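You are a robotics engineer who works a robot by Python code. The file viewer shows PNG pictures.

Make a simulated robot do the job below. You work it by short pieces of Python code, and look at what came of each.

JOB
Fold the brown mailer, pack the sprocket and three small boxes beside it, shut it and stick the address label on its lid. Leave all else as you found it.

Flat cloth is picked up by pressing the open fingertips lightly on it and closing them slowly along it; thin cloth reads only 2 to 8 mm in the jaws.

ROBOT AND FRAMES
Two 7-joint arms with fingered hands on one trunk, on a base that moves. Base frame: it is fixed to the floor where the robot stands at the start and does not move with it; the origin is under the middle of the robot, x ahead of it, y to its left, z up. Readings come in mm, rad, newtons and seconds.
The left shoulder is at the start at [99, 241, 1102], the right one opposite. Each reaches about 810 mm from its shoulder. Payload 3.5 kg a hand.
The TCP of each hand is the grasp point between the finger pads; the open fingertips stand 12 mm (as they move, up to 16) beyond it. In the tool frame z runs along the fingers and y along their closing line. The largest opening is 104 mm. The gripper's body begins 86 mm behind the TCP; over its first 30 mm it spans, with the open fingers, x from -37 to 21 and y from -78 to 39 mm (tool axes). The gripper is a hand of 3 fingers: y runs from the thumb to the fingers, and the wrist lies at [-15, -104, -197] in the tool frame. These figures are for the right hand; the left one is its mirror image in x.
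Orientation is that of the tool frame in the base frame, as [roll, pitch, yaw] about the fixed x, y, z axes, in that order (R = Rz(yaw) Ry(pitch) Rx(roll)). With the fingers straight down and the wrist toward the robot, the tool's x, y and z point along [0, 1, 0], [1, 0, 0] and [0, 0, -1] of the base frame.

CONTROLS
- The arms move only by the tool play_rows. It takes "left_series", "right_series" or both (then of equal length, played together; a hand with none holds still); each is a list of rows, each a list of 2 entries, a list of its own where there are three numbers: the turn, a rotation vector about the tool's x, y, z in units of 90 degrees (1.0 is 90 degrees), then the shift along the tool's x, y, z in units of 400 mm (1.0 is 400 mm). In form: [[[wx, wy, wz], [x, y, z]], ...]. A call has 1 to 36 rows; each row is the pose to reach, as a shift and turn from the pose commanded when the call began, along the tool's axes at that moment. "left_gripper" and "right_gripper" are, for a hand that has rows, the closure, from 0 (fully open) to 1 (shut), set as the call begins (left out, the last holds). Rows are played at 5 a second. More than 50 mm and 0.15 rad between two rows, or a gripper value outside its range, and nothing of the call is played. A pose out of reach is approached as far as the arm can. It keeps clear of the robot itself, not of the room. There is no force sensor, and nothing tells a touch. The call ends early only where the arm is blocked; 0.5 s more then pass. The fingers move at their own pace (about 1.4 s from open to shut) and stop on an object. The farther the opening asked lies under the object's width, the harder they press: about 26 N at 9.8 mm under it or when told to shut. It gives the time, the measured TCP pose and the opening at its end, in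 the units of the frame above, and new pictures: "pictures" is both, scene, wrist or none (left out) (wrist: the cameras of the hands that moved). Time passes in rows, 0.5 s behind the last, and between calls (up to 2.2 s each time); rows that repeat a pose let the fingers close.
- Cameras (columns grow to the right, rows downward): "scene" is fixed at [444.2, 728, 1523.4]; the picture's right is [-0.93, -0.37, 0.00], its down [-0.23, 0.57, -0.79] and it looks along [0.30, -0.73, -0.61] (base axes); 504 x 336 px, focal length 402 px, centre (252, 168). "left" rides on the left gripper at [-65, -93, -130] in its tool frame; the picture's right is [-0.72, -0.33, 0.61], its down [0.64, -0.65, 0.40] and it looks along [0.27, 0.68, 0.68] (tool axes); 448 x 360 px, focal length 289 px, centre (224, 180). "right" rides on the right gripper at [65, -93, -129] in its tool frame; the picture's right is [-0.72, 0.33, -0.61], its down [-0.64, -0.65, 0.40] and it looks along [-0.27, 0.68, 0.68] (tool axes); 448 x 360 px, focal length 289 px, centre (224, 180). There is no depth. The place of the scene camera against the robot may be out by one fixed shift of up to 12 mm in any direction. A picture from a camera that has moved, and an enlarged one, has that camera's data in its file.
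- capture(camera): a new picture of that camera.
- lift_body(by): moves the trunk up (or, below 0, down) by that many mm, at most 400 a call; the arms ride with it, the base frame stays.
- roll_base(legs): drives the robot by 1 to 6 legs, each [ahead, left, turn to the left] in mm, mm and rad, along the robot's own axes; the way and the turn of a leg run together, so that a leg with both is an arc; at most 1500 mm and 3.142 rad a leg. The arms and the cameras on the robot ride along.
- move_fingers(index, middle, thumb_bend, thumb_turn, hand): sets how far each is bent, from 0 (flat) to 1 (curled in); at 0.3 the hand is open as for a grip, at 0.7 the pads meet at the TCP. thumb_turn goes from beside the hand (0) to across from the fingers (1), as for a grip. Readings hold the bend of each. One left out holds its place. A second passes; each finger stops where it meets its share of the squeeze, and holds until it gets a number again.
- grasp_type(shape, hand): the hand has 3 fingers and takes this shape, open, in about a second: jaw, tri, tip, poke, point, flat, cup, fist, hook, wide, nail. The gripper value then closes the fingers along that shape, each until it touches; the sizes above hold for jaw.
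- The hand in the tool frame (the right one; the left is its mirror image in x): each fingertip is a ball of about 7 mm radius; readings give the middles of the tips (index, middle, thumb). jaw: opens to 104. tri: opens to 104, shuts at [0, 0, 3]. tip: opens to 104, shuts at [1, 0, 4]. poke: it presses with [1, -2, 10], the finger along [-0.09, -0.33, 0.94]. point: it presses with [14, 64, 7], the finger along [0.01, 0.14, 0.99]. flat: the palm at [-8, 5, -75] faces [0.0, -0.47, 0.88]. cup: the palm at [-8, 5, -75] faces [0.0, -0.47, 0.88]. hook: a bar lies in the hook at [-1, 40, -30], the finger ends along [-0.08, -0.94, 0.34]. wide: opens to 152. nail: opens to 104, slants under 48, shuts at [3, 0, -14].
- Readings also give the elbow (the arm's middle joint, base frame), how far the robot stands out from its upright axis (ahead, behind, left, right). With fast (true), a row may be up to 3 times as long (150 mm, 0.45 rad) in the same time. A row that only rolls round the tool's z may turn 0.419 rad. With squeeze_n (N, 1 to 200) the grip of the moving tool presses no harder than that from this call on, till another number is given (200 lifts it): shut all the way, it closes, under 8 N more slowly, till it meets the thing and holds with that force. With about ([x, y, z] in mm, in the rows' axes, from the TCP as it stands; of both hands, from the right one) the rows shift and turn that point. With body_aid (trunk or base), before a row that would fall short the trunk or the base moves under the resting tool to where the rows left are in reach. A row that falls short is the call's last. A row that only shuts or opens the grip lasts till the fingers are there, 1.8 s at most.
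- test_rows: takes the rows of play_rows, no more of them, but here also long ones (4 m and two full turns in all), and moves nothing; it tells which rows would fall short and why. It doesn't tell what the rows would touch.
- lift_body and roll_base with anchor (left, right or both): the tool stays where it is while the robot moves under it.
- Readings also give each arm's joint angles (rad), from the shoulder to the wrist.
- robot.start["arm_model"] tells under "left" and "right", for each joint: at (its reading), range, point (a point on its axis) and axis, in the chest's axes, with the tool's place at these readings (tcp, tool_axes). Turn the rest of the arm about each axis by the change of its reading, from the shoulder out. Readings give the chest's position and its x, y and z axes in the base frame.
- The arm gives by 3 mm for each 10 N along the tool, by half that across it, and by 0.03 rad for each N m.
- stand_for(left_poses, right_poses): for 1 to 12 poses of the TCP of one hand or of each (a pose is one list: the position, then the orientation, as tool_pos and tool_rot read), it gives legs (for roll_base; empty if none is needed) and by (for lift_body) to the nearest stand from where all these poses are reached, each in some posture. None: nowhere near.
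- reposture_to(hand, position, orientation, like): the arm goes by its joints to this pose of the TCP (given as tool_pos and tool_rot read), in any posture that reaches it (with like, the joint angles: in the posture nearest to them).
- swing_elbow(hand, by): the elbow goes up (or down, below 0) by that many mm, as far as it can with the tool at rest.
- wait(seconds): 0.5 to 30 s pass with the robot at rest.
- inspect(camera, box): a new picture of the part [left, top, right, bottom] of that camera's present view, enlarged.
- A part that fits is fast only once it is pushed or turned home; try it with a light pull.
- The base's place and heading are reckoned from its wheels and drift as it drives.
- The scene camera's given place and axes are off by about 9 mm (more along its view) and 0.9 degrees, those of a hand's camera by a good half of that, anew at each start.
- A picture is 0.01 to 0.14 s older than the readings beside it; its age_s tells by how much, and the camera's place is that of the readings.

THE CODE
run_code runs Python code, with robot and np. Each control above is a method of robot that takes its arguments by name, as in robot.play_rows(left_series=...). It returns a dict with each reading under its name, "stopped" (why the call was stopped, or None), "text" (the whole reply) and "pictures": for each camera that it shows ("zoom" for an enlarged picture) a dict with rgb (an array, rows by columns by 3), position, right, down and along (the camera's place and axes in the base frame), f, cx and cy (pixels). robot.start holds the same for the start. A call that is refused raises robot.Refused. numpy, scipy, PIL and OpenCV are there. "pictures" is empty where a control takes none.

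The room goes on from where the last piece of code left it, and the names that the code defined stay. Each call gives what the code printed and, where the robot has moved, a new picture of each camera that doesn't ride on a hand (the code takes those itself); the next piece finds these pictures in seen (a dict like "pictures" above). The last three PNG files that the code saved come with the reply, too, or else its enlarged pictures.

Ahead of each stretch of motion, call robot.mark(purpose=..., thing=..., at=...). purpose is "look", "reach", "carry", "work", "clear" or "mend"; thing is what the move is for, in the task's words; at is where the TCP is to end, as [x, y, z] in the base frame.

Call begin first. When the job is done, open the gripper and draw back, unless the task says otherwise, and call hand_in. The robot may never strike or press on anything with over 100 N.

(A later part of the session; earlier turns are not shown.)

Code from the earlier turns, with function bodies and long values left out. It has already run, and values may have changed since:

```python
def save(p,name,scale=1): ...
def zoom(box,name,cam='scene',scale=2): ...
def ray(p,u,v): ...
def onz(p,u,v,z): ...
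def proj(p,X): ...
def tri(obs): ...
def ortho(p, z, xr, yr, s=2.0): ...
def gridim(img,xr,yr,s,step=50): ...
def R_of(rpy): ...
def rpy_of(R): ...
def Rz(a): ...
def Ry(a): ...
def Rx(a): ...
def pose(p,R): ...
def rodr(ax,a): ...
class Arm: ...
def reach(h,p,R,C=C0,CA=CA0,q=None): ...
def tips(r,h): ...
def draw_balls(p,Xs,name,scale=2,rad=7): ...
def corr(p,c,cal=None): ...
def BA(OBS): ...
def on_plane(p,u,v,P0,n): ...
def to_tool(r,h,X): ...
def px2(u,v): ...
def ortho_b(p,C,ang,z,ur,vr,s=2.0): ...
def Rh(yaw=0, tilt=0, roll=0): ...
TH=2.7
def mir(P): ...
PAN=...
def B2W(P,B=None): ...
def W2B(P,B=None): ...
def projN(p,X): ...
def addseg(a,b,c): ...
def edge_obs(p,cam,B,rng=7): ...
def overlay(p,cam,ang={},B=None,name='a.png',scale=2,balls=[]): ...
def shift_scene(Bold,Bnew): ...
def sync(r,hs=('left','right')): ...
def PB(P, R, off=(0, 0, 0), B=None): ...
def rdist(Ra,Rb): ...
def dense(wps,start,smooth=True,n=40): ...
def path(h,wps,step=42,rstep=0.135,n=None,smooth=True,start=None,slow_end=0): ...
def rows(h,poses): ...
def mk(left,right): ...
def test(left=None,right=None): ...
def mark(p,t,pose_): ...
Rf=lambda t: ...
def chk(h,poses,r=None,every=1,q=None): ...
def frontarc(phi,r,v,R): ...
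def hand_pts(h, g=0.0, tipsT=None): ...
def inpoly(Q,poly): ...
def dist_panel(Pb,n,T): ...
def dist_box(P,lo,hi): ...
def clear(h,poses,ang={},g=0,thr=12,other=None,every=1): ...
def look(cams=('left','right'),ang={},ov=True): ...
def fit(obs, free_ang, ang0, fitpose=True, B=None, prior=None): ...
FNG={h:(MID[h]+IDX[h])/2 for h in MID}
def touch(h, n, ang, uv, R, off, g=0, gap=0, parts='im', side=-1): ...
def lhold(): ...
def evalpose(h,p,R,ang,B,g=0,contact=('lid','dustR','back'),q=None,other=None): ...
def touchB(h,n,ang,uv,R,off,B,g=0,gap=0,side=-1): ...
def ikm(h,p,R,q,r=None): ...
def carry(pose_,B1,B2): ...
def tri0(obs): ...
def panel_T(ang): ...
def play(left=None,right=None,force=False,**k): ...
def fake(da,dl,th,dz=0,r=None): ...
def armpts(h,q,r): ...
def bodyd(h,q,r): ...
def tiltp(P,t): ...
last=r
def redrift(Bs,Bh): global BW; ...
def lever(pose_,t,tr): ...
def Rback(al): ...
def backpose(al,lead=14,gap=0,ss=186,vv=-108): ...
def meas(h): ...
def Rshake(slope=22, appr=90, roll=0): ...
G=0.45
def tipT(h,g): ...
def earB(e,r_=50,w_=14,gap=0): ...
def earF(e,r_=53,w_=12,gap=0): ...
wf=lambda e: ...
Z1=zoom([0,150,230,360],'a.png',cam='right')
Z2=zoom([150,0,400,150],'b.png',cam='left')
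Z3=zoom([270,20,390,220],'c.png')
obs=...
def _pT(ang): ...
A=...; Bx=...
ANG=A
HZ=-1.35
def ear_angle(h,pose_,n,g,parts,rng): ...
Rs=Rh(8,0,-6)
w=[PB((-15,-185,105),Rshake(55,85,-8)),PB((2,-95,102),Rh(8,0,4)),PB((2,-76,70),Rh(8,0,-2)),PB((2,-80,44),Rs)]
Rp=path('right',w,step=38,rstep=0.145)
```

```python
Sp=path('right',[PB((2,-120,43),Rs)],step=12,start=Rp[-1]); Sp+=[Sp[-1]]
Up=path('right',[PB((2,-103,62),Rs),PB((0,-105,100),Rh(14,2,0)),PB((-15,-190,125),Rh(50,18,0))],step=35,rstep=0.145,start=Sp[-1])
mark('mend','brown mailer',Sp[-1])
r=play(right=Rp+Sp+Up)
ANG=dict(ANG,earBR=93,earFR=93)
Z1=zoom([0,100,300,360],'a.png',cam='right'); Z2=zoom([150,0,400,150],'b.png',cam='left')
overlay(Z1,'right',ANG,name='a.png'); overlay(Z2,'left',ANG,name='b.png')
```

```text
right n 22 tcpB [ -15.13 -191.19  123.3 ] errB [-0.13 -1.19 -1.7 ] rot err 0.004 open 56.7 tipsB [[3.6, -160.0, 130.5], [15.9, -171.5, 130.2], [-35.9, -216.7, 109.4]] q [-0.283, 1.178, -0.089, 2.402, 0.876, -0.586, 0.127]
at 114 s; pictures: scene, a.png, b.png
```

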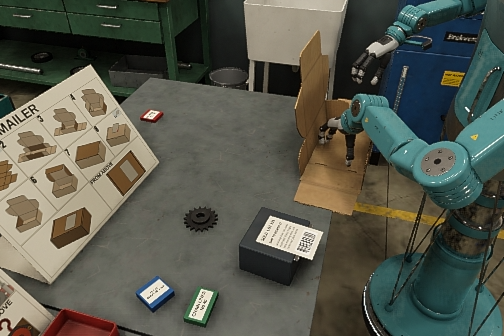

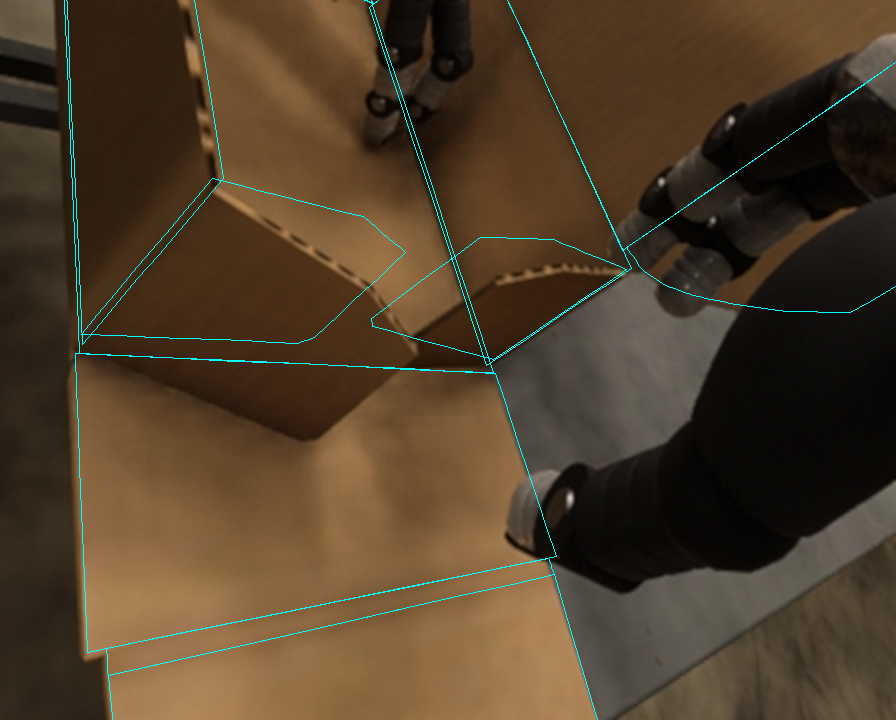

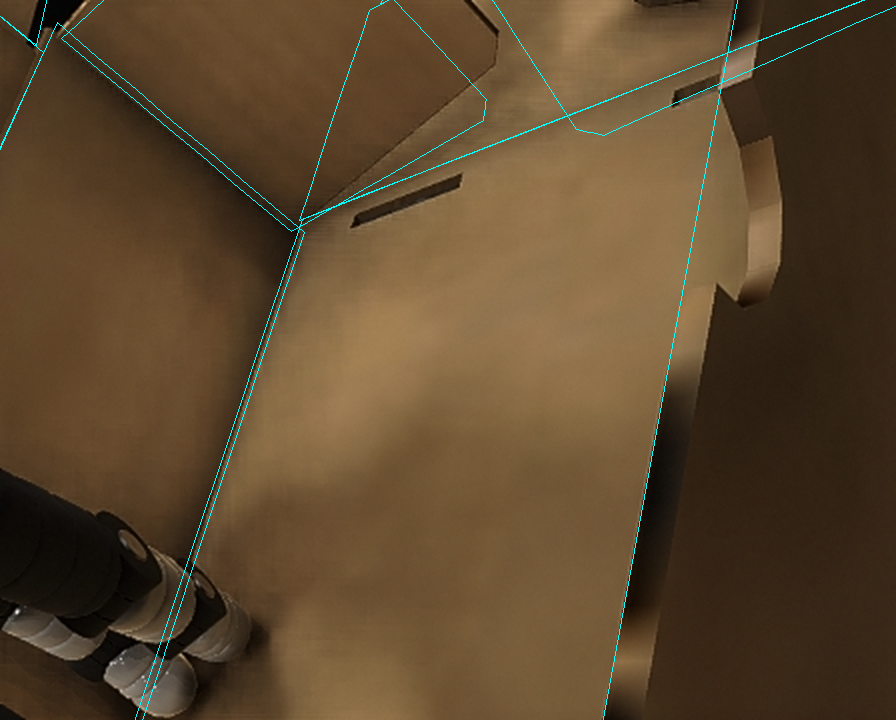

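```python
obs=[(Z1,'right',417,352,'earFR',(-136,-186,-1.3)),(Z1,'right',303,440,'earFR',(-79.5,-182,-2.7)),(Z1,'right',213,187,'front',(-154,-115,-2.7)),(Z1,'right',496,281,'earBR',(136,-186,-1.3)),(Z1,'right',565,268,'earBR',(148.5,-161,-1.3)),(Z1,'right',83,659,'sideR',(-77.5,-197)),(Z1,'right',549,560,'sideR',(77.5,-197)),
(Z2,'left',406,200,'base',(40,-111.5)),(Z2,'left',497,37,'earBR',(83.5,-186,0)),(Z2,'left',50,27,'back',(154,-115,0)),(Z2,'left',680,287,'front',(-154,10,0))]
Bx,A=fit(obs,['back','front','earBR','earFR'],dict(ANG,earFR=65,earBR=78)); ANG=A
Rq=Rh(62,22)
def eF(e,gap=0): return touch('right','earFR',dict(ANG,earFR=e),(-76.5-47,-115-52),Rq,FNG['right'],g=G,gap=gap)
Rp=path('right',[eF(62,gap=14),eF(70),eF(80),eF(93)],step=25,slow_end=35)
clear('right',Rp[:3],ANG,g=G,thr=10); clear('right',Rp[-1:],dict(ANG,earFR=93),g=G,thr=12)
# side panel: fingers under its outer edge
US=-16
def dpt(d,w,sg=-1,u=None): return (US if u is None else u,sg*(119-d),w)
R54=Rh(90,54)
Ap=path('right',[PB((-22,-165,60),Rh(68,25),FNG['right']),PB((-25,-255,85),Rh(80,38),FNG['right']),PB((-25,-312,35),Rh(88,50),FNG['right']),PB((-20,-308,-25),R54,FNG['right']),PB((US,-262,-33),R54,FNG['right'])],step=38,start=Rp[-1],slow_end=40)
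clear('right',Ap,dict(ANG,earFR=92),g=[0.45,0.3,0.15]+[0]*30,thr=12); t=test(right=Rp+Ap)
```

```text
B [ 548.74 -261.55    0.85  852.8 ] in table frame [-123.16  -70.22    0.  ] -4.620101203267485 {'back': 79.9, 'front': 92.5, 'earBR': 80.4, 'earFR': 63.9} res [ 0.03 -0.23 -1.62  0.06  0.38 -2.01  1.07  0.02  0.56 -0.21  0.91 -0.26  3.07 -0.5   0.34 -0.46  0.35  0.99  1.59 -0.9   0.32 -0.17]
r 0 ['earFR/i 1', 'sideR/t 1', 'stripR/t 8']
r 0 ['rollR/t 9']
r 1 ['rollR/t 11']
r 9 ['rollR/m 9']
r 10 ['rollR/m 3']
TEST 0 18 right hand would fall short: row 15, 16, 17, 18 (row 15: joint 6 at its end (1 is at the shoulder); short by 35.0 mm and 0.035 rad; the last pose is in reach with the trunk moved by -100.0 mm; with body_aid the robot looks for a place from which the rows are in reach)
right fingertips at the last pose, as now bent (base frame): [[527.0, -536.0, 801.0], [544.0, -537.0, 800.0], [534.0, -579.0, 743.0]]
at 116 s; pictures: scene
```

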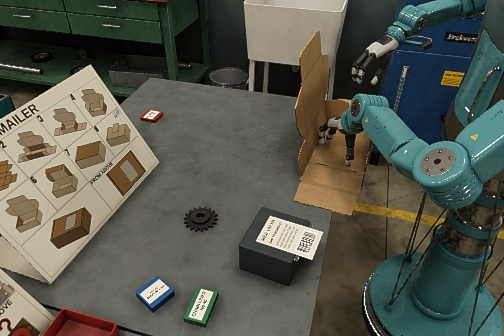

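```python
Rq=Rh(55,10)
def eF(e,gap=0): return touch('right','earFR',dict(ANG,earFR=e),(-76.5-45,-115-52),Rq,FNG['right'],g=G,gap=gap)
Rp=path('right',[PB((-30,-168,80),Rq,FNG['right']),eF(62,gap=9),eF(72),eF(82),eF(93)],step=25,slow_end=35)
clear('right',Rp[:4],ANG,g=G,thr=10); clear('right',Rp[-1:],dict(ANG,earFR=93),g=G,thr=12)
Ra=Rh(38,54)
Ap=path('right',[PB((-30,-160,62),Rh(52,16),FNG['right']),PB((-75,-235,78),Rh(42,38),FNG['right']),PB((-108,-275,25),Rh(38,50),FNG['right']),PB((-98,-275,-28),Ra,FNG['right']),PB((-56,-248,-34),Ra,FNG['right'])],step=38,start=Rp[-1],slow_end=40)
A1=dict(ANG,earFR=92)
clear('right',Ap,A1,g=[0.45,0.3,0.15]+[0]*30,thr=12)
def sideP(a,g=0,gap=0,sg=-1,h='right',S='R'):
    yaw=np.interp(a,[0,20,45,70,90],[38,42,58,80,88]); u=np.interp(a,[0,25,50,75],[-56,-54,-38,US]); v=np.interp(a,[0,45,90],[250,254,258])
    return touch(h,'roll'+S,dict(A1,**{'side'+S:a}),(u,sg*v),Rh(-sg*yaw,54),FNG[h],g=g,gap=gap)
Sp=path('right',[sideP(a) for a in (0,12,25,40,55,70)],step=24,start=Ap[-1])
for a in (0,12,25,40,55,70,85): 
    p=sideP(a); print(a,np.round(W2B(p[0]+p[1]@FNG['right'])),end=' '); clear('right',[p],dict(A1,sideR=a),thr=14)
t=test(right=Rp+Ap); t=test(right=Ap+Sp)
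```

```text
r 0 ['earFR/i -0']
r 9 ['rollR/m 3']
r 10 ['rollR/m -3']
0 [ -56. -250.  -38.] r 0 ['rollR/m -0']
12 [ -55. -254.   -1.] r 0 ['rollR/m -0']
25 [ -54. -247.   39.] r 0 ['rollR/m -0']
40 [ -44. -231.   75.] r 0 ['rollR/i -0']
55 [ -34. -206.  104.] r 0 ['rollR/i -0']
70 [ -20. -175.  124.] r 0 ['rollR/i -0']
85 [ -16. -140.  136.] r 0 ['rollR/i -0']
TEST 0 19 every row is in reach
right fingertips at the last pose, as now bent (base frame): [[480.0, -511.0, 800.0], [490.0, -525.0, 799.0], [450.0, -543.0, 742.0]]
TEST 0 20 every row is in reach
right fingertips at the last pose, as now bent (base frame): [[520.0, -448.0, 958.0], [536.0, -451.0, 957.0], [519.0, -491.0, 900.0]]
at 118 s; pictures: scene
```

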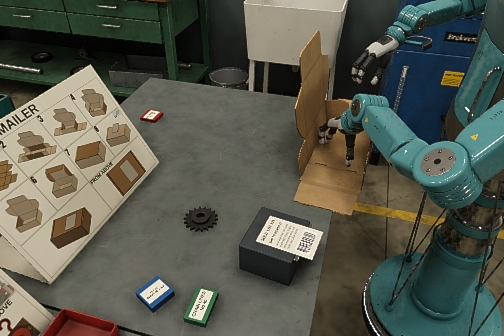

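```python
p0=eF(62,gap=13)
Rp=path('right',[(p0[0]+[0,0,40],p0[1]),eF(62,gap=9),eF(72),eF(82),eF(93)],step=25,slow_end=35)
clear('right',Rp[:3],ANG,g=G,thr=8)
Ap=path('right',[PB((-30,-160,62),Rh(52,16),FNG['right']),PB((-75,-235,78),Rh(42,38),FNG['right']),PB((-110,-277,25),Rh(38,50),FNG['right']),PB((-100,-277,-32),Ra,FNG['right']),PB((-56,-250,-42),Ra,FNG['right'])],step=38,start=Rp[-1],slow_end=40)
mark('mend','brown mailer',Rp[-1])
r=play(right=Rp+Ap[:2])
Z1=zoom([0,100,300,360],'a.png',cam='right'); Z2=zoom([150,0,400,150],'b.png',cam='left')
overlay(Z1,'right',A1,name='a.png'); overlay(Z2,'left',A1,name='b.png')
```

```text
right n 9 tcpB [ -74.29 -220.88   49.  ] errB [-0.1  -1.47 -0.08] rot err 0.003 open 57.2 tipsB [[-55.9, -189.9, 57.6], [-43.2, -201.4, 57.7], [-94.6, -246.1, 33.8]] q [-0.742, 1.145, -0.009, 2.314, 0.665, -0.208, 0.051]
at 122 s; pictures: scene, a.png, b.png
```

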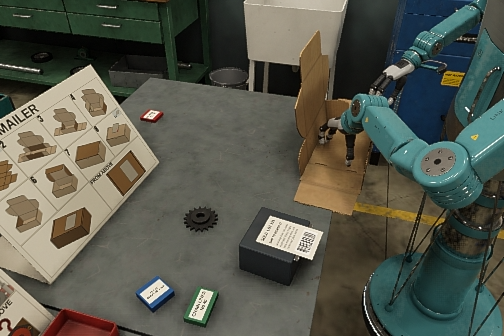

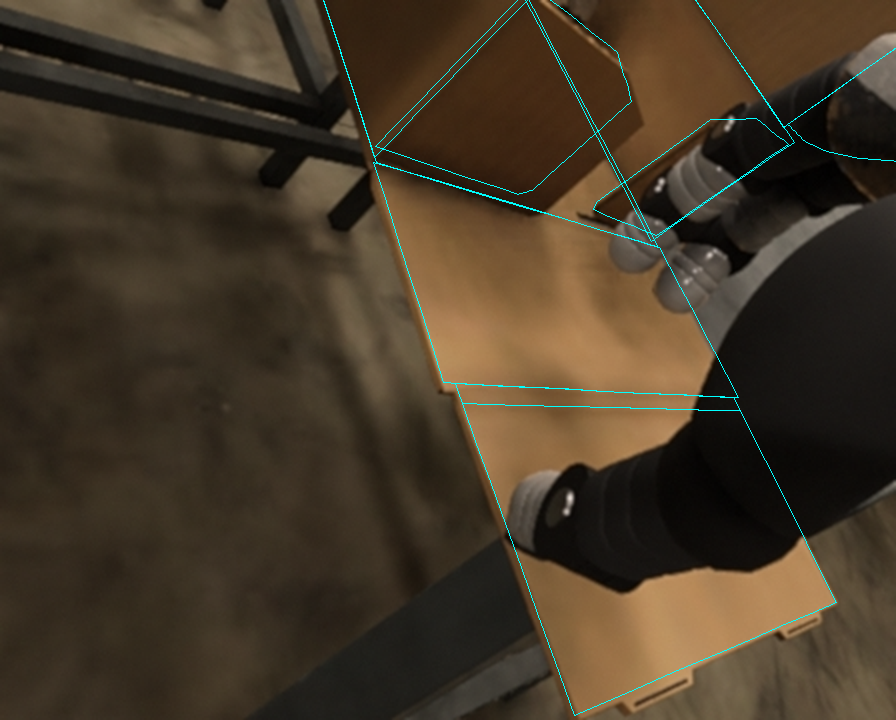

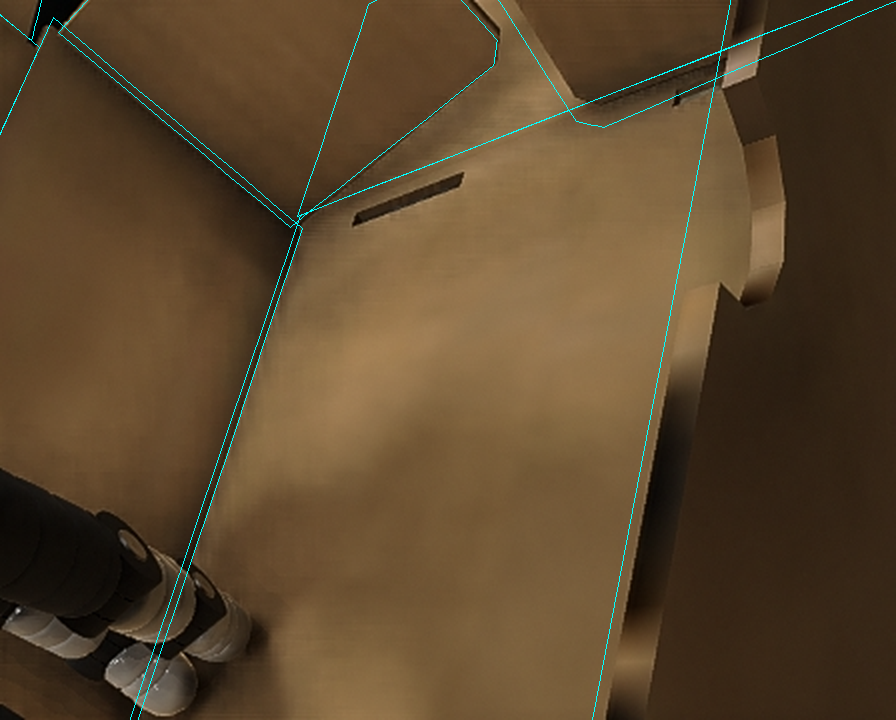

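```python
A1=dict(ANG,earFR=88)
mark('reach','brown mailer',Ap[-1])
Sp=path('right',[sideP(a) for a in (0,12,25,40,55,70)],step=22,start=Ap[-1])
r=play(right=Ap[2:],rg=0.0)
mark('work','brown mailer',Sp[-1])
r=play(right=Sp)
A=dict(A1,sideR=69)
V=look(ang=A)
z=robot.inspect(camera='scene',box=[270,20,390,220])['pictures']['zoom']; overlay(z,'scene',A,name='c.png')
```

```text
right n 9 tcpB [ -87.19 -271.23  -87.9 ] errB [-0.44 -0.19 -0.67] rot err 0.005 open 103.0 tipsB [[-63.7, -244.3, -43.1], [-50.5, -256.8, -42.3], [-114.0, -292.0, -137.5]] q [-0.393, 0.668, -0.44, 1.22, 0.251, 1.059, 0.188]
right n 10 tcpB [ -29.07 -211.23   77.4 ] errB [ 0.1  -0.15 -1.72] rot err 0.002 open 103.8 tipsB [[-28.4, -173.5, 125.0], [-11.5, -175.2, 124.0], [-35.3, -244.7, 27.8]] q [0.045, 1.133, -0.648, 1.602, -0.119, 1.03, 0.848]
at 130 s; pictures: scene, a.png, b.png, c.png
```

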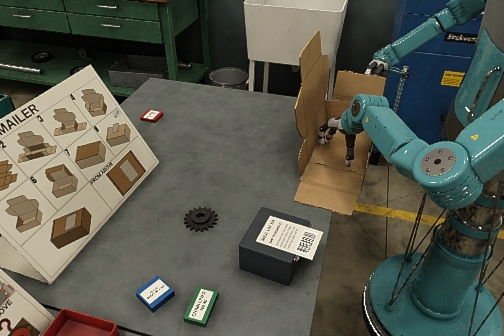

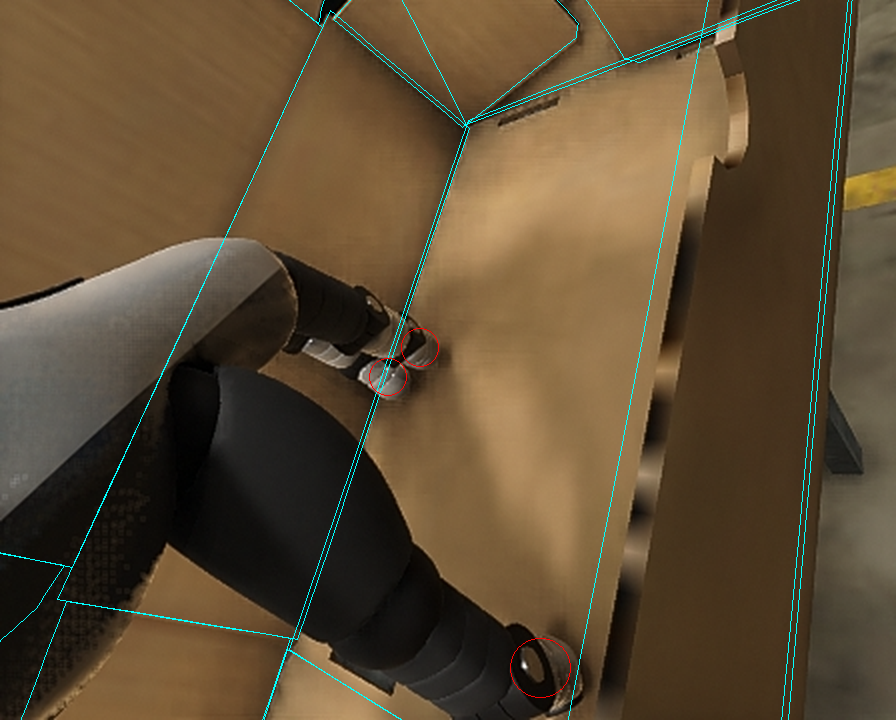

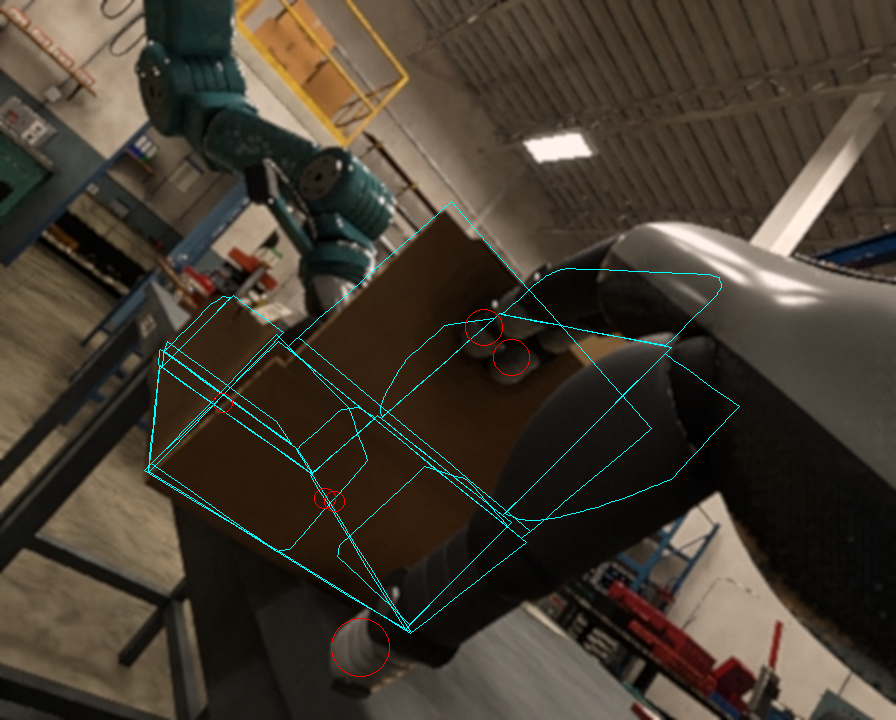

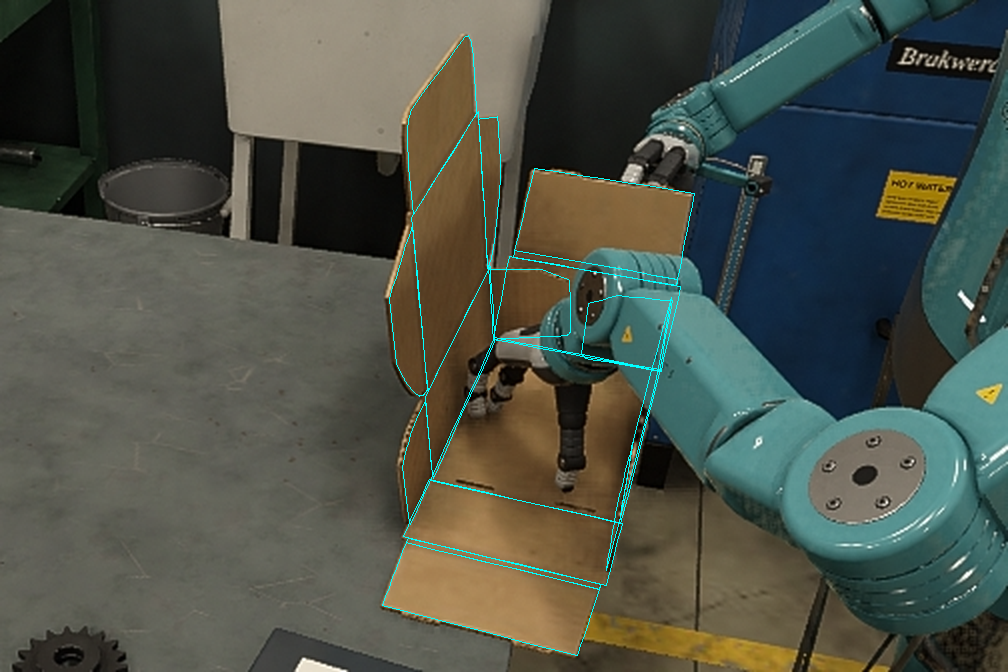

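```python
A1=dict(ANG,earFR=90,earBR=90,front=89.5,back=82)
def rollA(rho,S='R',side=91,A=None):
    A=dict(A1 if A is None else A); A['side'+S]=side; A['strip'+S]=min(rho,89); A['roll'+S]=max(rho-89,0); return A
def rollP(rho,g,h='right',S='R',sg=-1,u=None,r_=55,tgap=2.5,tmax=54,A=None,gap=0):
    A=rollA(rho,S,A=A); u=US if u is None else u; fi,fm,ft=tipT(h,g); fo=(fi+fm)/2
    for t in np.arange(tmax,-25,-0.5):
        p=touch(h,'roll'+S,A,(u,sg*(203+r_)),Rh(-sg*90,t),fo,g=g,gap=gap)
        P,r,nm=hand_pts(h,g); sel=np.array([k=='t' for k in nm]); Pb=W2B(p[0]+P[sel]@p[1].T)
        low=Pb[:,2]<85
        if not low.any(): continue
        dd=(sg*Pb[low,1]-r[sel][low]-119).min()-TH/2
        if dd>=tgap and W2B(p[0]+p[1]@ft)[2]<64: return p,t,np.round(W2B(p[0]+p[1]@fo)),np.round(W2B(p[0]+p[1]@ft))
    return None
for rho,g in [(0,.45),(20,.45),(45,.45),(60,.45),(75,.45),(90,.45),(105,.45),(120,.45),(135,.5),(135,.58),(150,.65),(165,.78)]:
    o=rollP(rho,g); print(rho,g,None if o is None else o[1:],end=' ')
    if o: clear('right',[o[0]],rollA(rho),g=g,thr=8,other=([meas('left')],0)); 
```

```text
0 0.45 None 20 0.45 None 45 0.45 None 60 0.45 None 75 0.45 None 90 0.45 None 105 0.45 None 120 0.45 (np.float64(13.0), array([-16., -60.,  55.]), array([ -19., -130.,   40.])) r 0 ['earFR/t 7', 'sideR/t 3', 'rollR/m -0']
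135 0.5 (np.float64(20.0), array([-16., -67.,  43.]), array([ -18., -130.,   21.])) r 0 ['earFR/t 7', 'sideR/t 3', 'rollR/i -0']
135 0.58 None 150 0.65 None 165 0.78 None
at 130 s; pictures: none, as the robot has not moved
```

```python
def rollP(rho,g,h='right',S='R',sg=-1,u=None,r_=50,tgap=2.0,tmax=54,A=None,gap=0):
    A=rollA(rho,S,A=A); u=US if u is None else u; fi,fm,ft=tipT(h,g); fo=(fi+fm)/2
    P,r,nm=hand_pts(h,g); sel=np.array([k=='t' for k in nm])
    for t in np.arange(tmax,-25,-1):
        p=touch(h,'roll'+S,A,(u,sg*(203+r_)),Rh(-sg*90,t),fo,g=g,gap=gap)
        Pb=W2B(p[0]+P[sel]@p[1].T); low=Pb[:,2]<85
        dd=(sg*Pb[low,1]-r[sel][low]-119).min()-TH/2 if low.any() else 99
        if dd>=tgap: return p,t,np.round(W2B(p[0]+p[1]@fo)),np.round(W2B(p[0]+p[1]@ft)),round(dd,1)
def rollQ(rho,g,**k):
    # least tilt at which the thumb still clears the wall
    best=None
    for tm_ in np.arange(54,-20,-2):
        o=rollP(rho,g,tmax=tm_,**k)
        if o is None or o[1]!=tm_: break
        best=o
    return best
for rho,g in [(0,.3),(30,.3),(50,.3),(70,.3),(90,.3),(105,.3),(120,.3),(120,.45),(135,.45),(135,.55),(150,.65),(165,.78)]:
    fi,fm,ft=tipT('right',g); fo=(fi+fm)/2; s_=''
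    for t in (54,45,36,27,18,9,0):
        p=touch('right','rollR',rollA(rho),(US,-253),Rh(90,t),fo,g=g); T_=W2B(p[0]+p[1]@ft); s_+=' |%d: %.0f %.0f'%(t,-T_[1]-119-9,T_[2])
    print(rho,g,np.round(W2B(p[0]+p[1]@fo)),s_)
```

```text
0 0.3 [ -16. -134.  133.]  |54: 49 63 |45: 59 72 |36: 68 82 |27: 75 94 |18: 83 107 |9: 88 120 |0: 93 134
30 0.3 [-16. -96. 129.]  |54: 20 59 |45: 30 68 |36: 39 79 |27: 46 90 |18: 51 103 |9: 54 116 |0: 55 130
50 0.3 [-16. -79. 118.]  |54: 4 48 |45: 14 57 |36: 23 68 |27: 30 80 |18: 35 92 |9: 38 106 |0: 39 120
70 0.3 [-16. -67. 103.]  |54: -8 33 |45: 2 42 |36: 11 52 |27: 18 64 |18: 23 77 |9: 26 90 |0: 27 104
90 0.3 [-16. -62.  84.]  |54: -14 14 |45: -4 23 |36: 5 34 |27: 12 45 |18: 17 58 |9: 20 72 |0: 21 85
105 0.3 [-16. -61.  71.]  |54: -14 1 |45: -4 10 |36: 5 20 |27: 12 32 |18: 17 45 |9: 20 58 |0: 21 72
120 0.3 [-16. -65.  58.]  |54: -11 -12 |45: -1 -3 |36: 8 8 |27: 15 19 |18: 20 32 |9: 23 46 |0: 24 59
120 0.45 [-16. -65.  58.]  |54: -20 1 |45: -12 8 |36: -5 17 |27: 1 26 |18: 5 37 |9: 8 48 |0: 8 59
135 0.45 [-16. -71.  46.]  |54: -19 -6 |45: -5 -4 |36: 2 5 |27: 7 15 |18: 12 25 |9: 14 36 |0: 15 48
135 0.55 [-16. -71.  46.]  |54: -22 -1 |45: -13 4 |36: -7 11 |27: -2 20 |18: 2 28 |9: 4 38 |0: 4 48
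150 0.65 [-16. -80.  37.]  |54: -30 3 |45: -15 4 |36: -6 8 |27: -2 15 |18: 1 22 |9: 3 30 |0: 3 38
165 0.78 [-16. -92.  30.]  |54: -40 7 |45: -25 8 |36: -10 10 |27: -2 14 |18: -0 19 |9: 1 25 |0: 1 31
at 130 s; pictures: none, as the robot has not moved
```

```python
def rollP(rho,g,h='right',S='R',sg=-1,u=None,r_=50,tgap=2.0,tmax=54,A=None,gap=0):
    A=rollA(rho,S,A=A); u=US if u is None else u; fi,fm,ft=tipT(h,g); fo=(fi+fm)/2
    for t in np.arange(tmax,-8,-1):
        p=touch(h,'roll'+S,A,(u,sg*(203+r_)),Rh(-sg*90,t),fo,g=g,gap=gap); T_=W2B(p[0]+p[1]@ft)
        if sg*T_[1]-119-9>=tgap and T_[2]>20: break
    print(' rho',rho,'tilt',t,'F',np.round(W2B(p[0]+p[1]@fo)),'T',np.round(T_)); return p
G2=0.38
Rp=path('right',[sideP(80,g=0.2),rollP(0,G2),rollP(25,G2),rollP(50,G2),rollP(75,G2)],step=13,rstep=0.08)
mark('work','brown mailer',Rp[-1])
r=play(right=Rp,rg=G2)
A=rollA(75)
V=look(ang=A)
z=robot.inspect(camera='scene',box=[290,60,390,160])['pictures']['zoom']; overlay(z,'scene',A,name='c.png')
```

```text
rho 0 tilt 54 F [ -16. -125.  133.] T [ -18. -172.   70.]
 rho 25 tilt 54 F [ -16. -101.  131.] T [ -19. -148.   67.]
 rho 50 tilt 50 F [-16. -79. 118.] T [ -19. -131.   59.]
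 rho 75 tilt 35 F [-16. -65.  98.] T [ -19. -131.   54.]
right n 12 tcpB [ -19.05 -101.54   78.3 ] errB [-0.55 -2.21 -0.57] rot err 0.009 open 67.2 tipsB [[-24.7, -67.3, 98.3], [-8.5, -65.7, 98.8], [-19.4, -132.6, 52.8]] q [0.585, 1.049, -1.063, 1.831, -0.696, 0.642, 1.466]
at 135 s; pictures: scene, a.png, b.png, c.png
```

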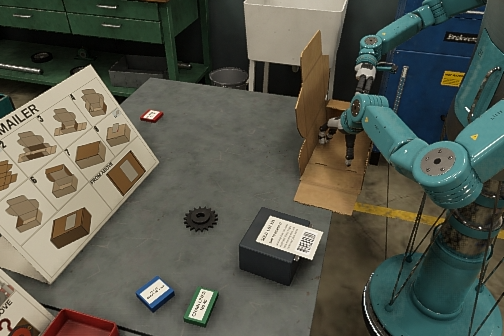

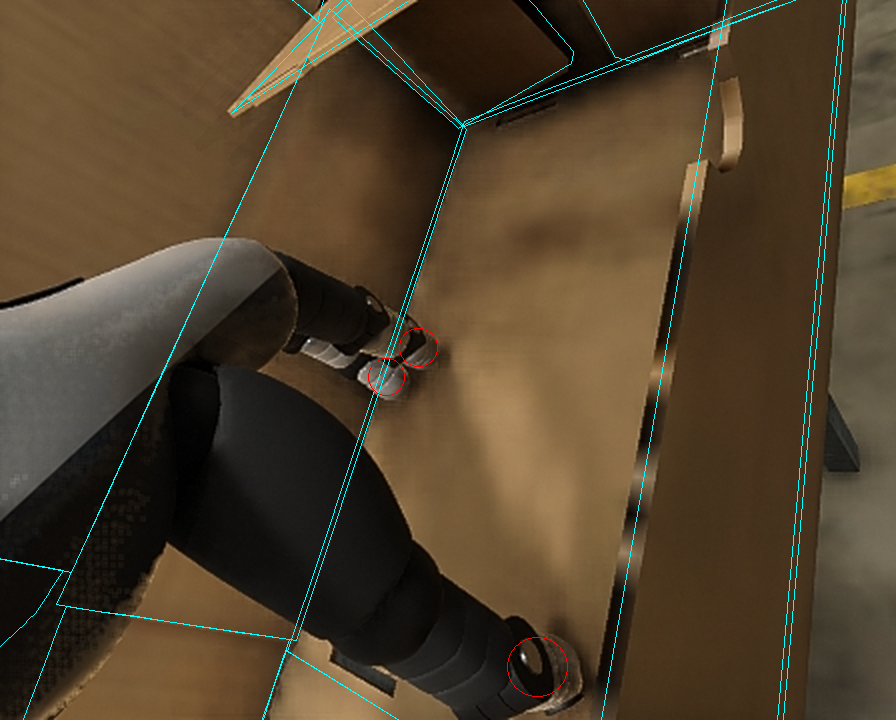

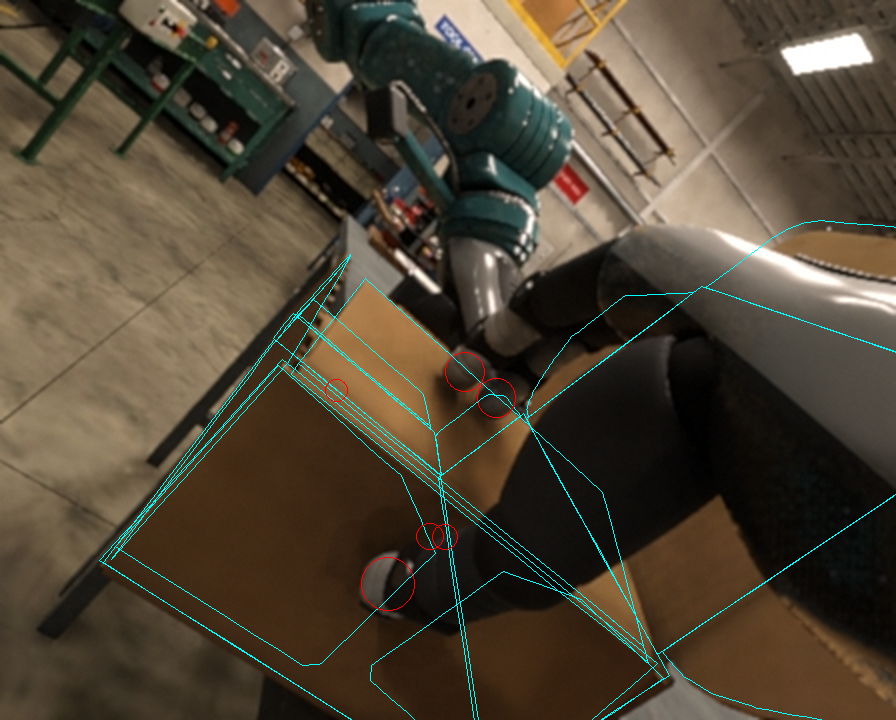

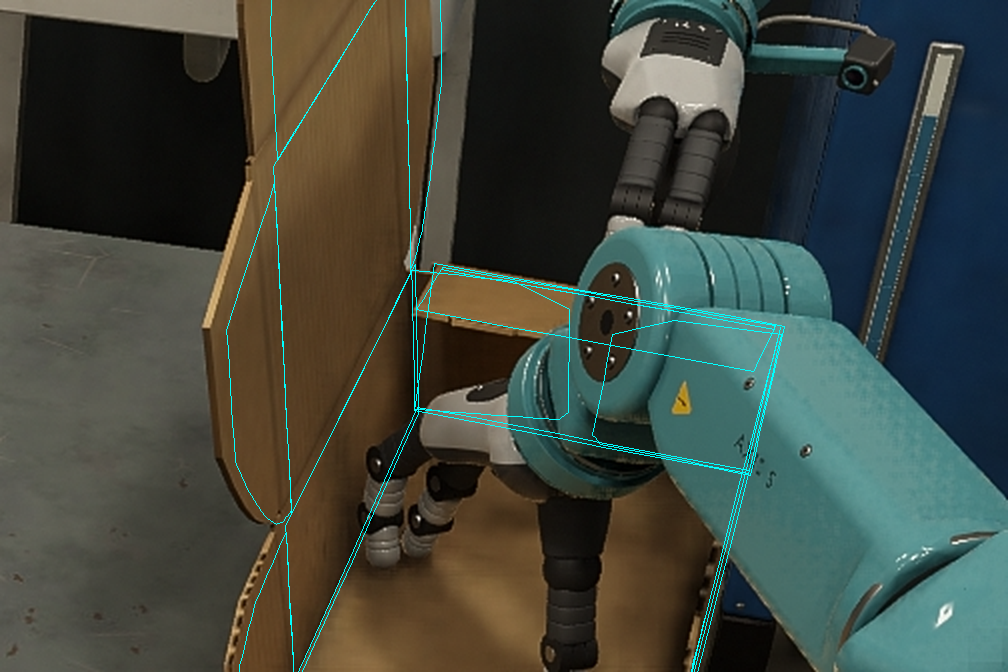

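```python
Z1=zoom([110,110,230,210],'a.png',cam='right'); Z2=zoom([280,0,400,100],'b.png',cam='left')
```

```text
at 138 s; pictures: a.png, b.png
```

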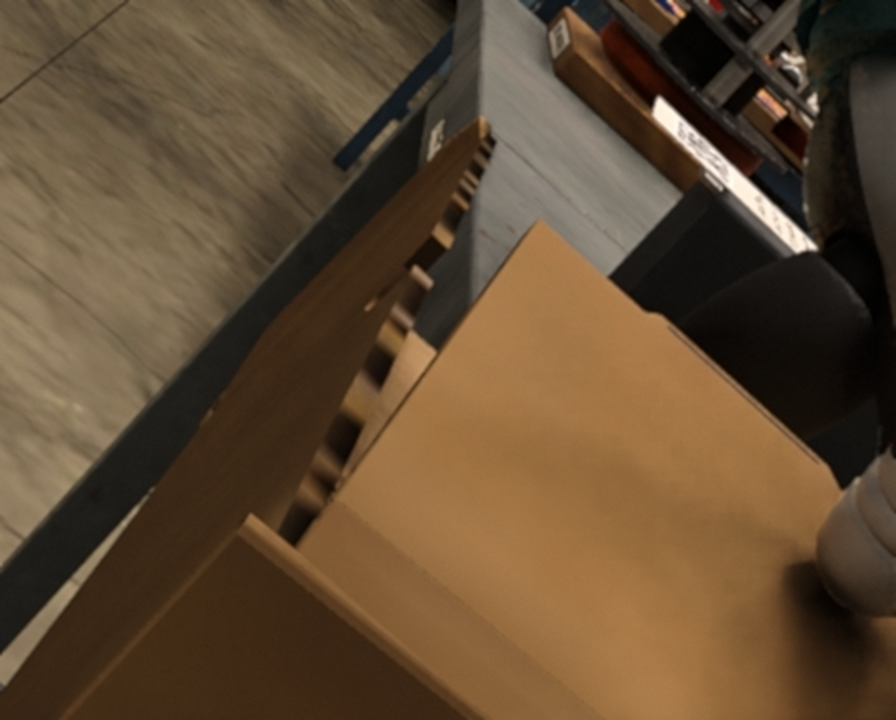

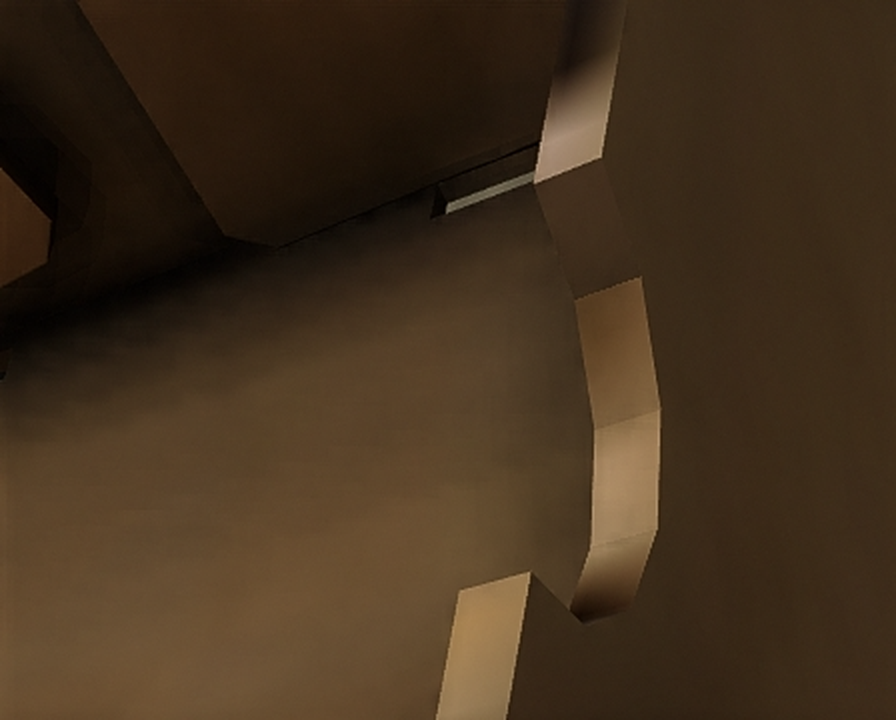

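```python
G3=0.46
Rp=path('right',[rollP(90,0.42,tgap=1),rollP(108,G3,tgap=1),rollP(125,G3,tgap=1,tmax=20)],step=11,rstep=0.08)
mark('work','brown mailer',Rp[-1])
r=play(right=Rp,rg=G3); print(W2B(r['left_tool_pos']))
A=rollA(125)
V=look(ang=A)
z=robot.inspect(camera='scene',box=[290,60,390,160])['pictures']['zoom']; overlay(z,'scene',A,name='c.png')
```

```text
rho 90 tilt 26 F [-16. -62.  84.] T [ -19. -129.   52.]
 rho 108 tilt 18 F [-16. -62.  68.] T [ -19. -129.   47.]
 rho 125 tilt 20 F [-16. -66.  54.] T [ -19. -133.   31.]
right n 6 tcpB [ -18.25 -101.95   44.5 ] errB [ 0.25 -1.6  -1.01] rot err 0.008 open 57.0 tipsB [[-24.4, -67.0, 53.1], [-8.3, -67.3, 53.4], [-18.0, -134.1, 29.6]] q [0.853, 1.038, -1.365, 1.887, -1.129, 0.515, 1.927]
[11.7 51.4 10.9]
at 142 s; pictures: scene, a.png, b.png, c.png
```

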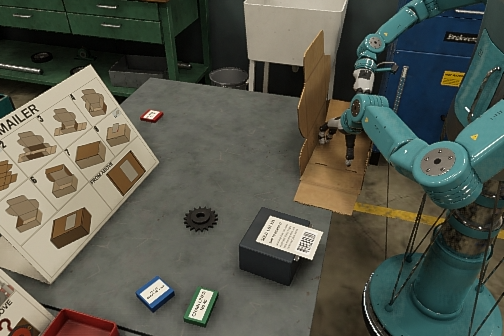

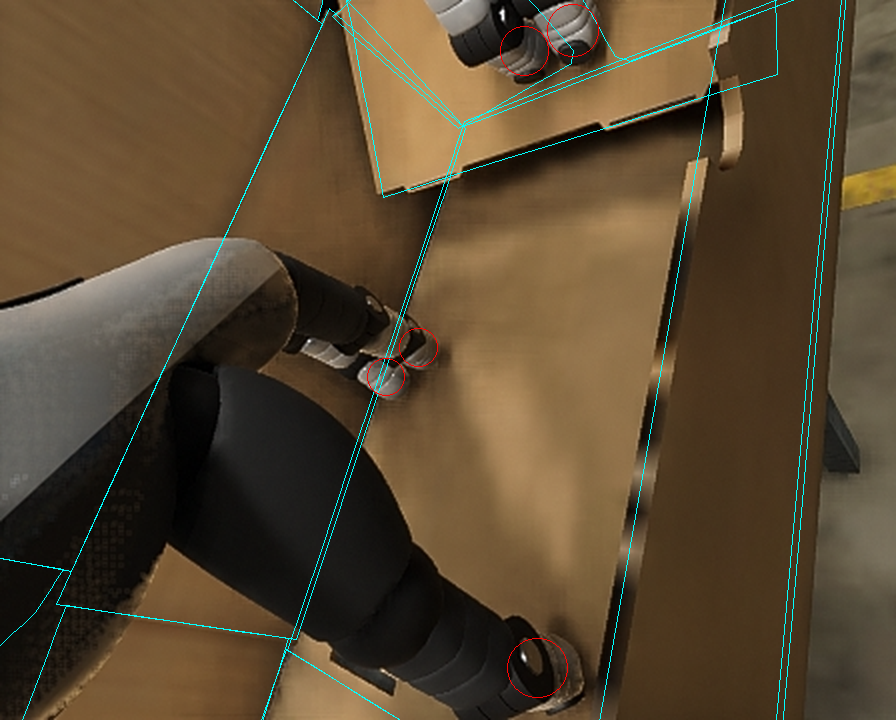

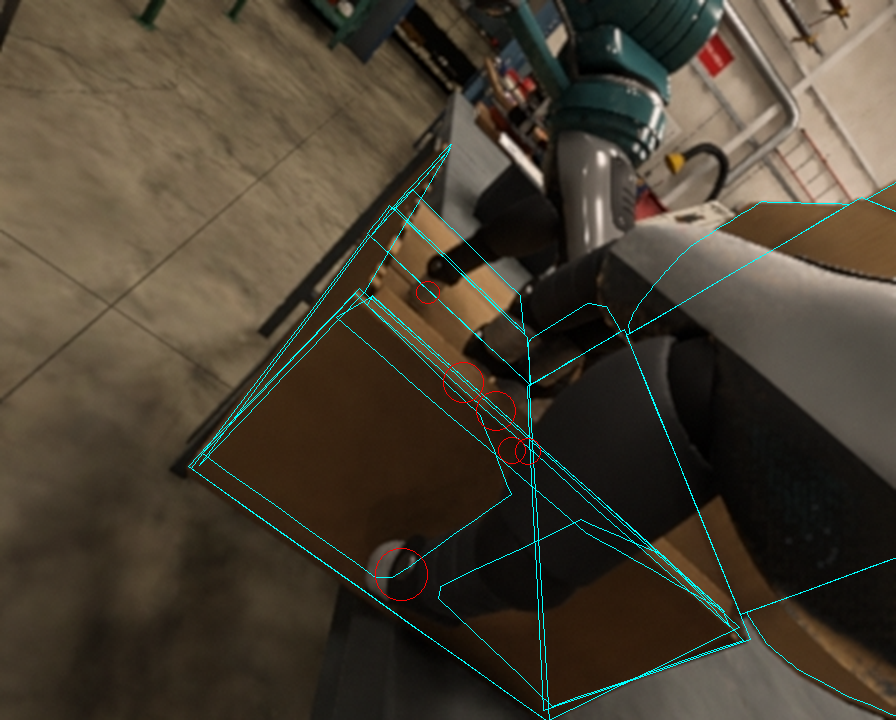

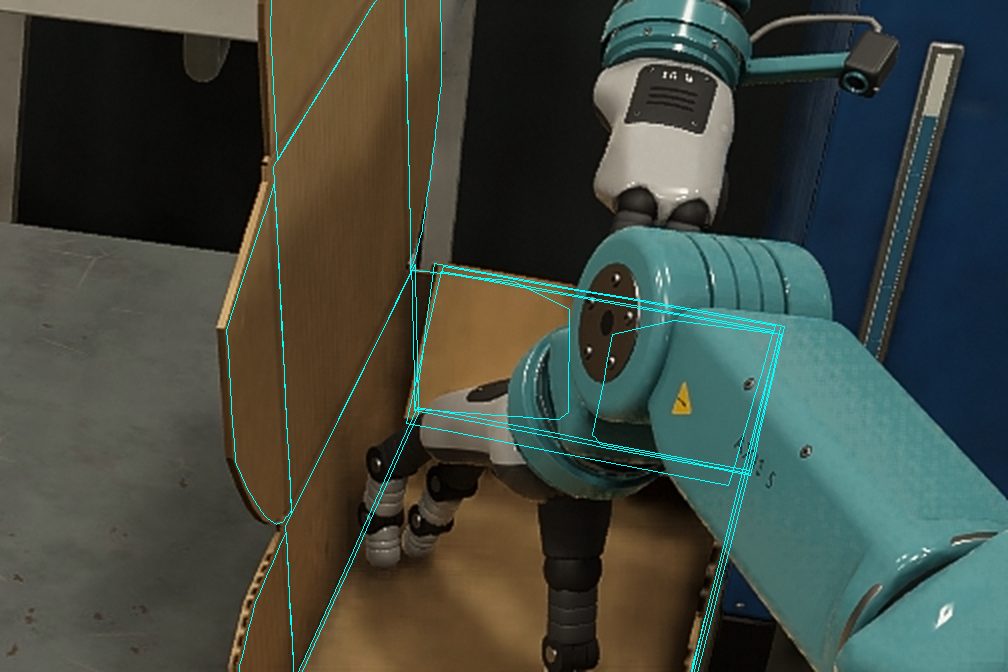

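```python
Rp=path('right',[rollP(150,0.66,tgap=1,tmax=10)],step=8,rstep=0.08)
mark('work','brown mailer',PB((US,-116,26),Rh(90,3)))
r=play(right=Rp,rg=0.66)
p1=robot.capture(camera='left')['pictures']['left']; overlay(p1,'left',rollA(150),name='c.png')
Rp=path('right',[PB((US,-115,27),Rh(90,3))],step=5,rstep=0.08); Rp+=[Rp[-1]]*2
r=play(right=Rp,rg=1.0); print(W2B(r['left_tool_pos']))
A=rollA(180,side=90)
V=look(ang=A)
```

```text
rho 150 tilt 10 F [-16. -80.  37.] T [ -18. -130.   29.]
right n 3 tcpB [ -18.57 -103.45   39.2 ] errB [-0.07  1.56  2.78] rot err 0.013 open 45.3 tipsB [[-24.5, -71.1, 41.6], [-7.7, -71.3, 41.3], [-19.9, -129.6, 31.3]] q [1.056, 1.007, -1.56, 1.936, -1.454, 0.524, 2.32]
right n 5 tcpB [ -17.34 -109.56   34.5 ] errB [-1.34  5.44  7.5 ] rot err 0.027 open 48.2 tipsB [[-23.7, -74.8, 32.6], [-7.1, -74.6, 33.1], [-18.3, -136.5, 29.5]] q [1.119, 0.976, -1.602, 1.941, -1.606, 0.609, 2.492]
[12.01 52.5  10.5 ]
at 147 s; pictures: scene, c.png, a.png, b.png
```

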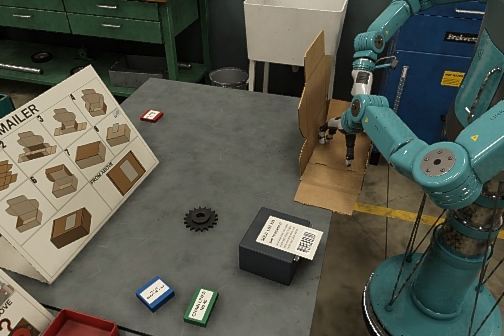

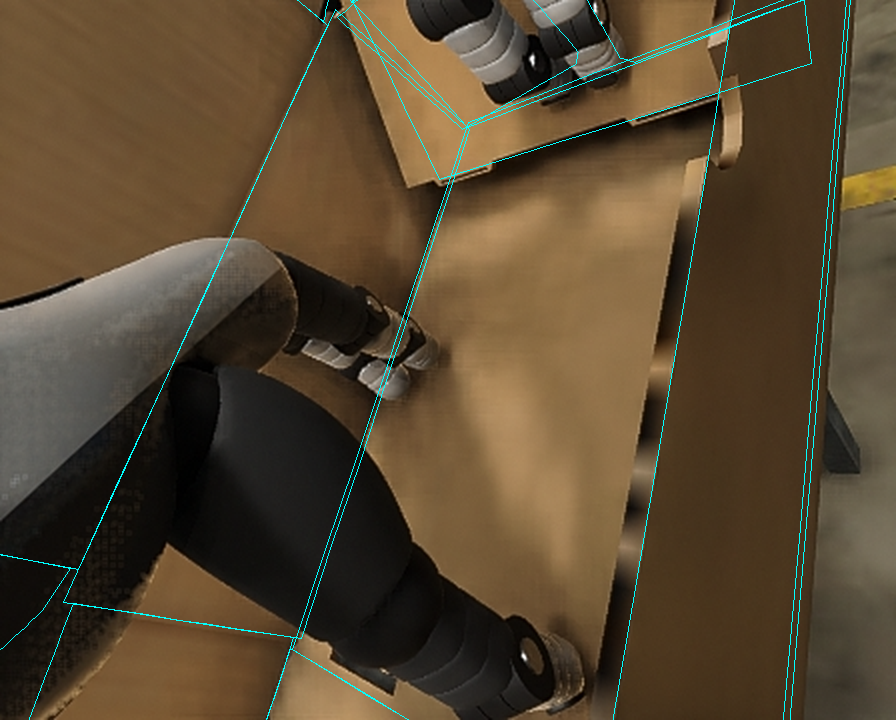

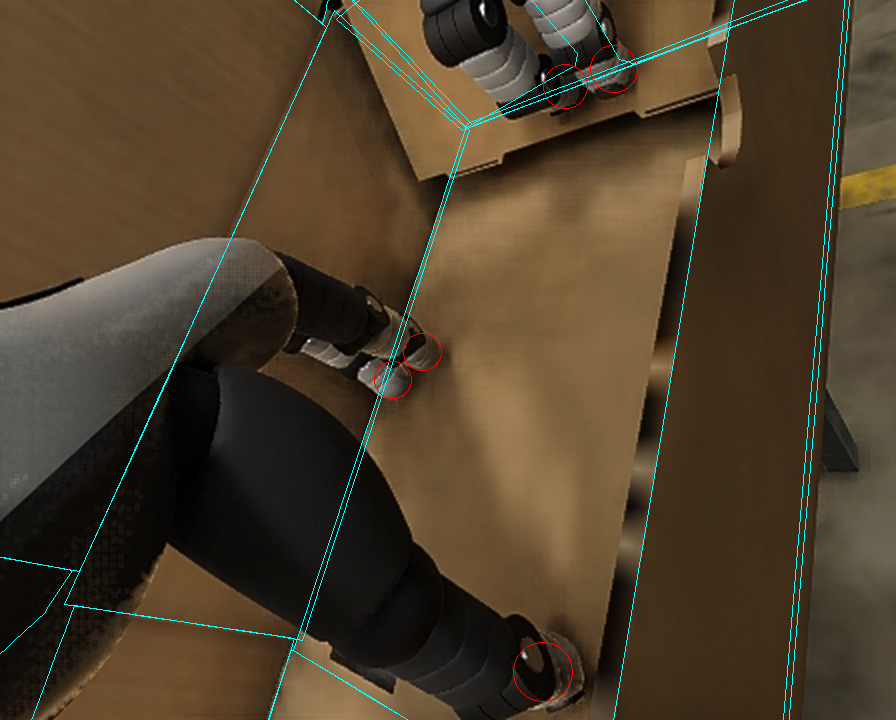

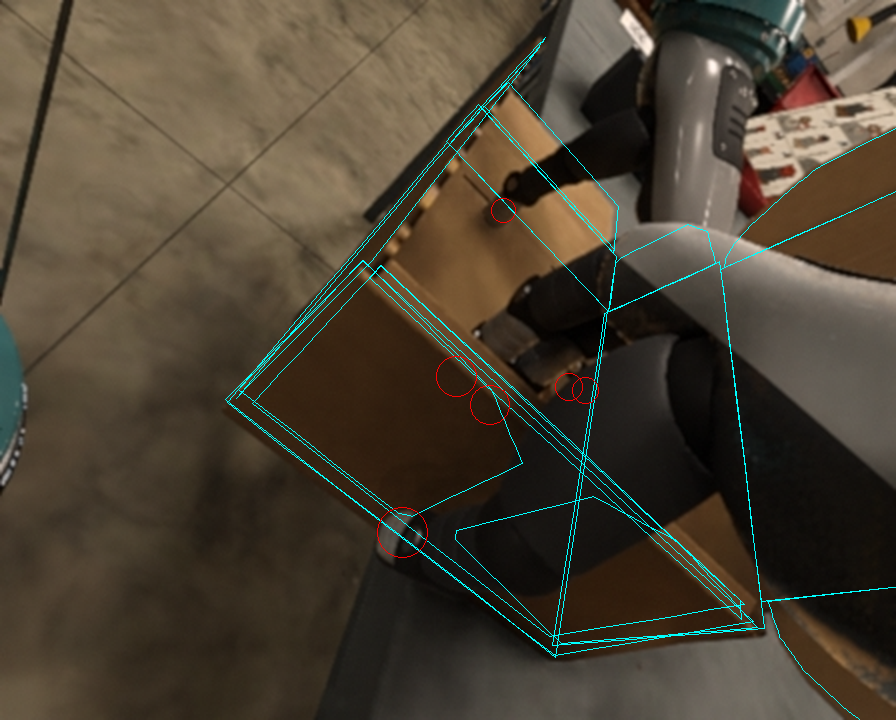

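```python
print(last['right_bend'],last['right_fingertips'])
Z1=zoom([160,110,320,240],'a.png',cam='right'); Z2=zoom([150,0,380,110],'b.png',cam='left'); Z3=zoom([315,70,385,130],'c.png')
```

```text
[0.48, 0.48, 0.53, 1.0] [[6.0, 34.6, 4.5], [-10.6, 34.6, 4.1], [1.3, -27.2, 2.9]]
at 150 s; pictures: a.png, b.png, c.png
```

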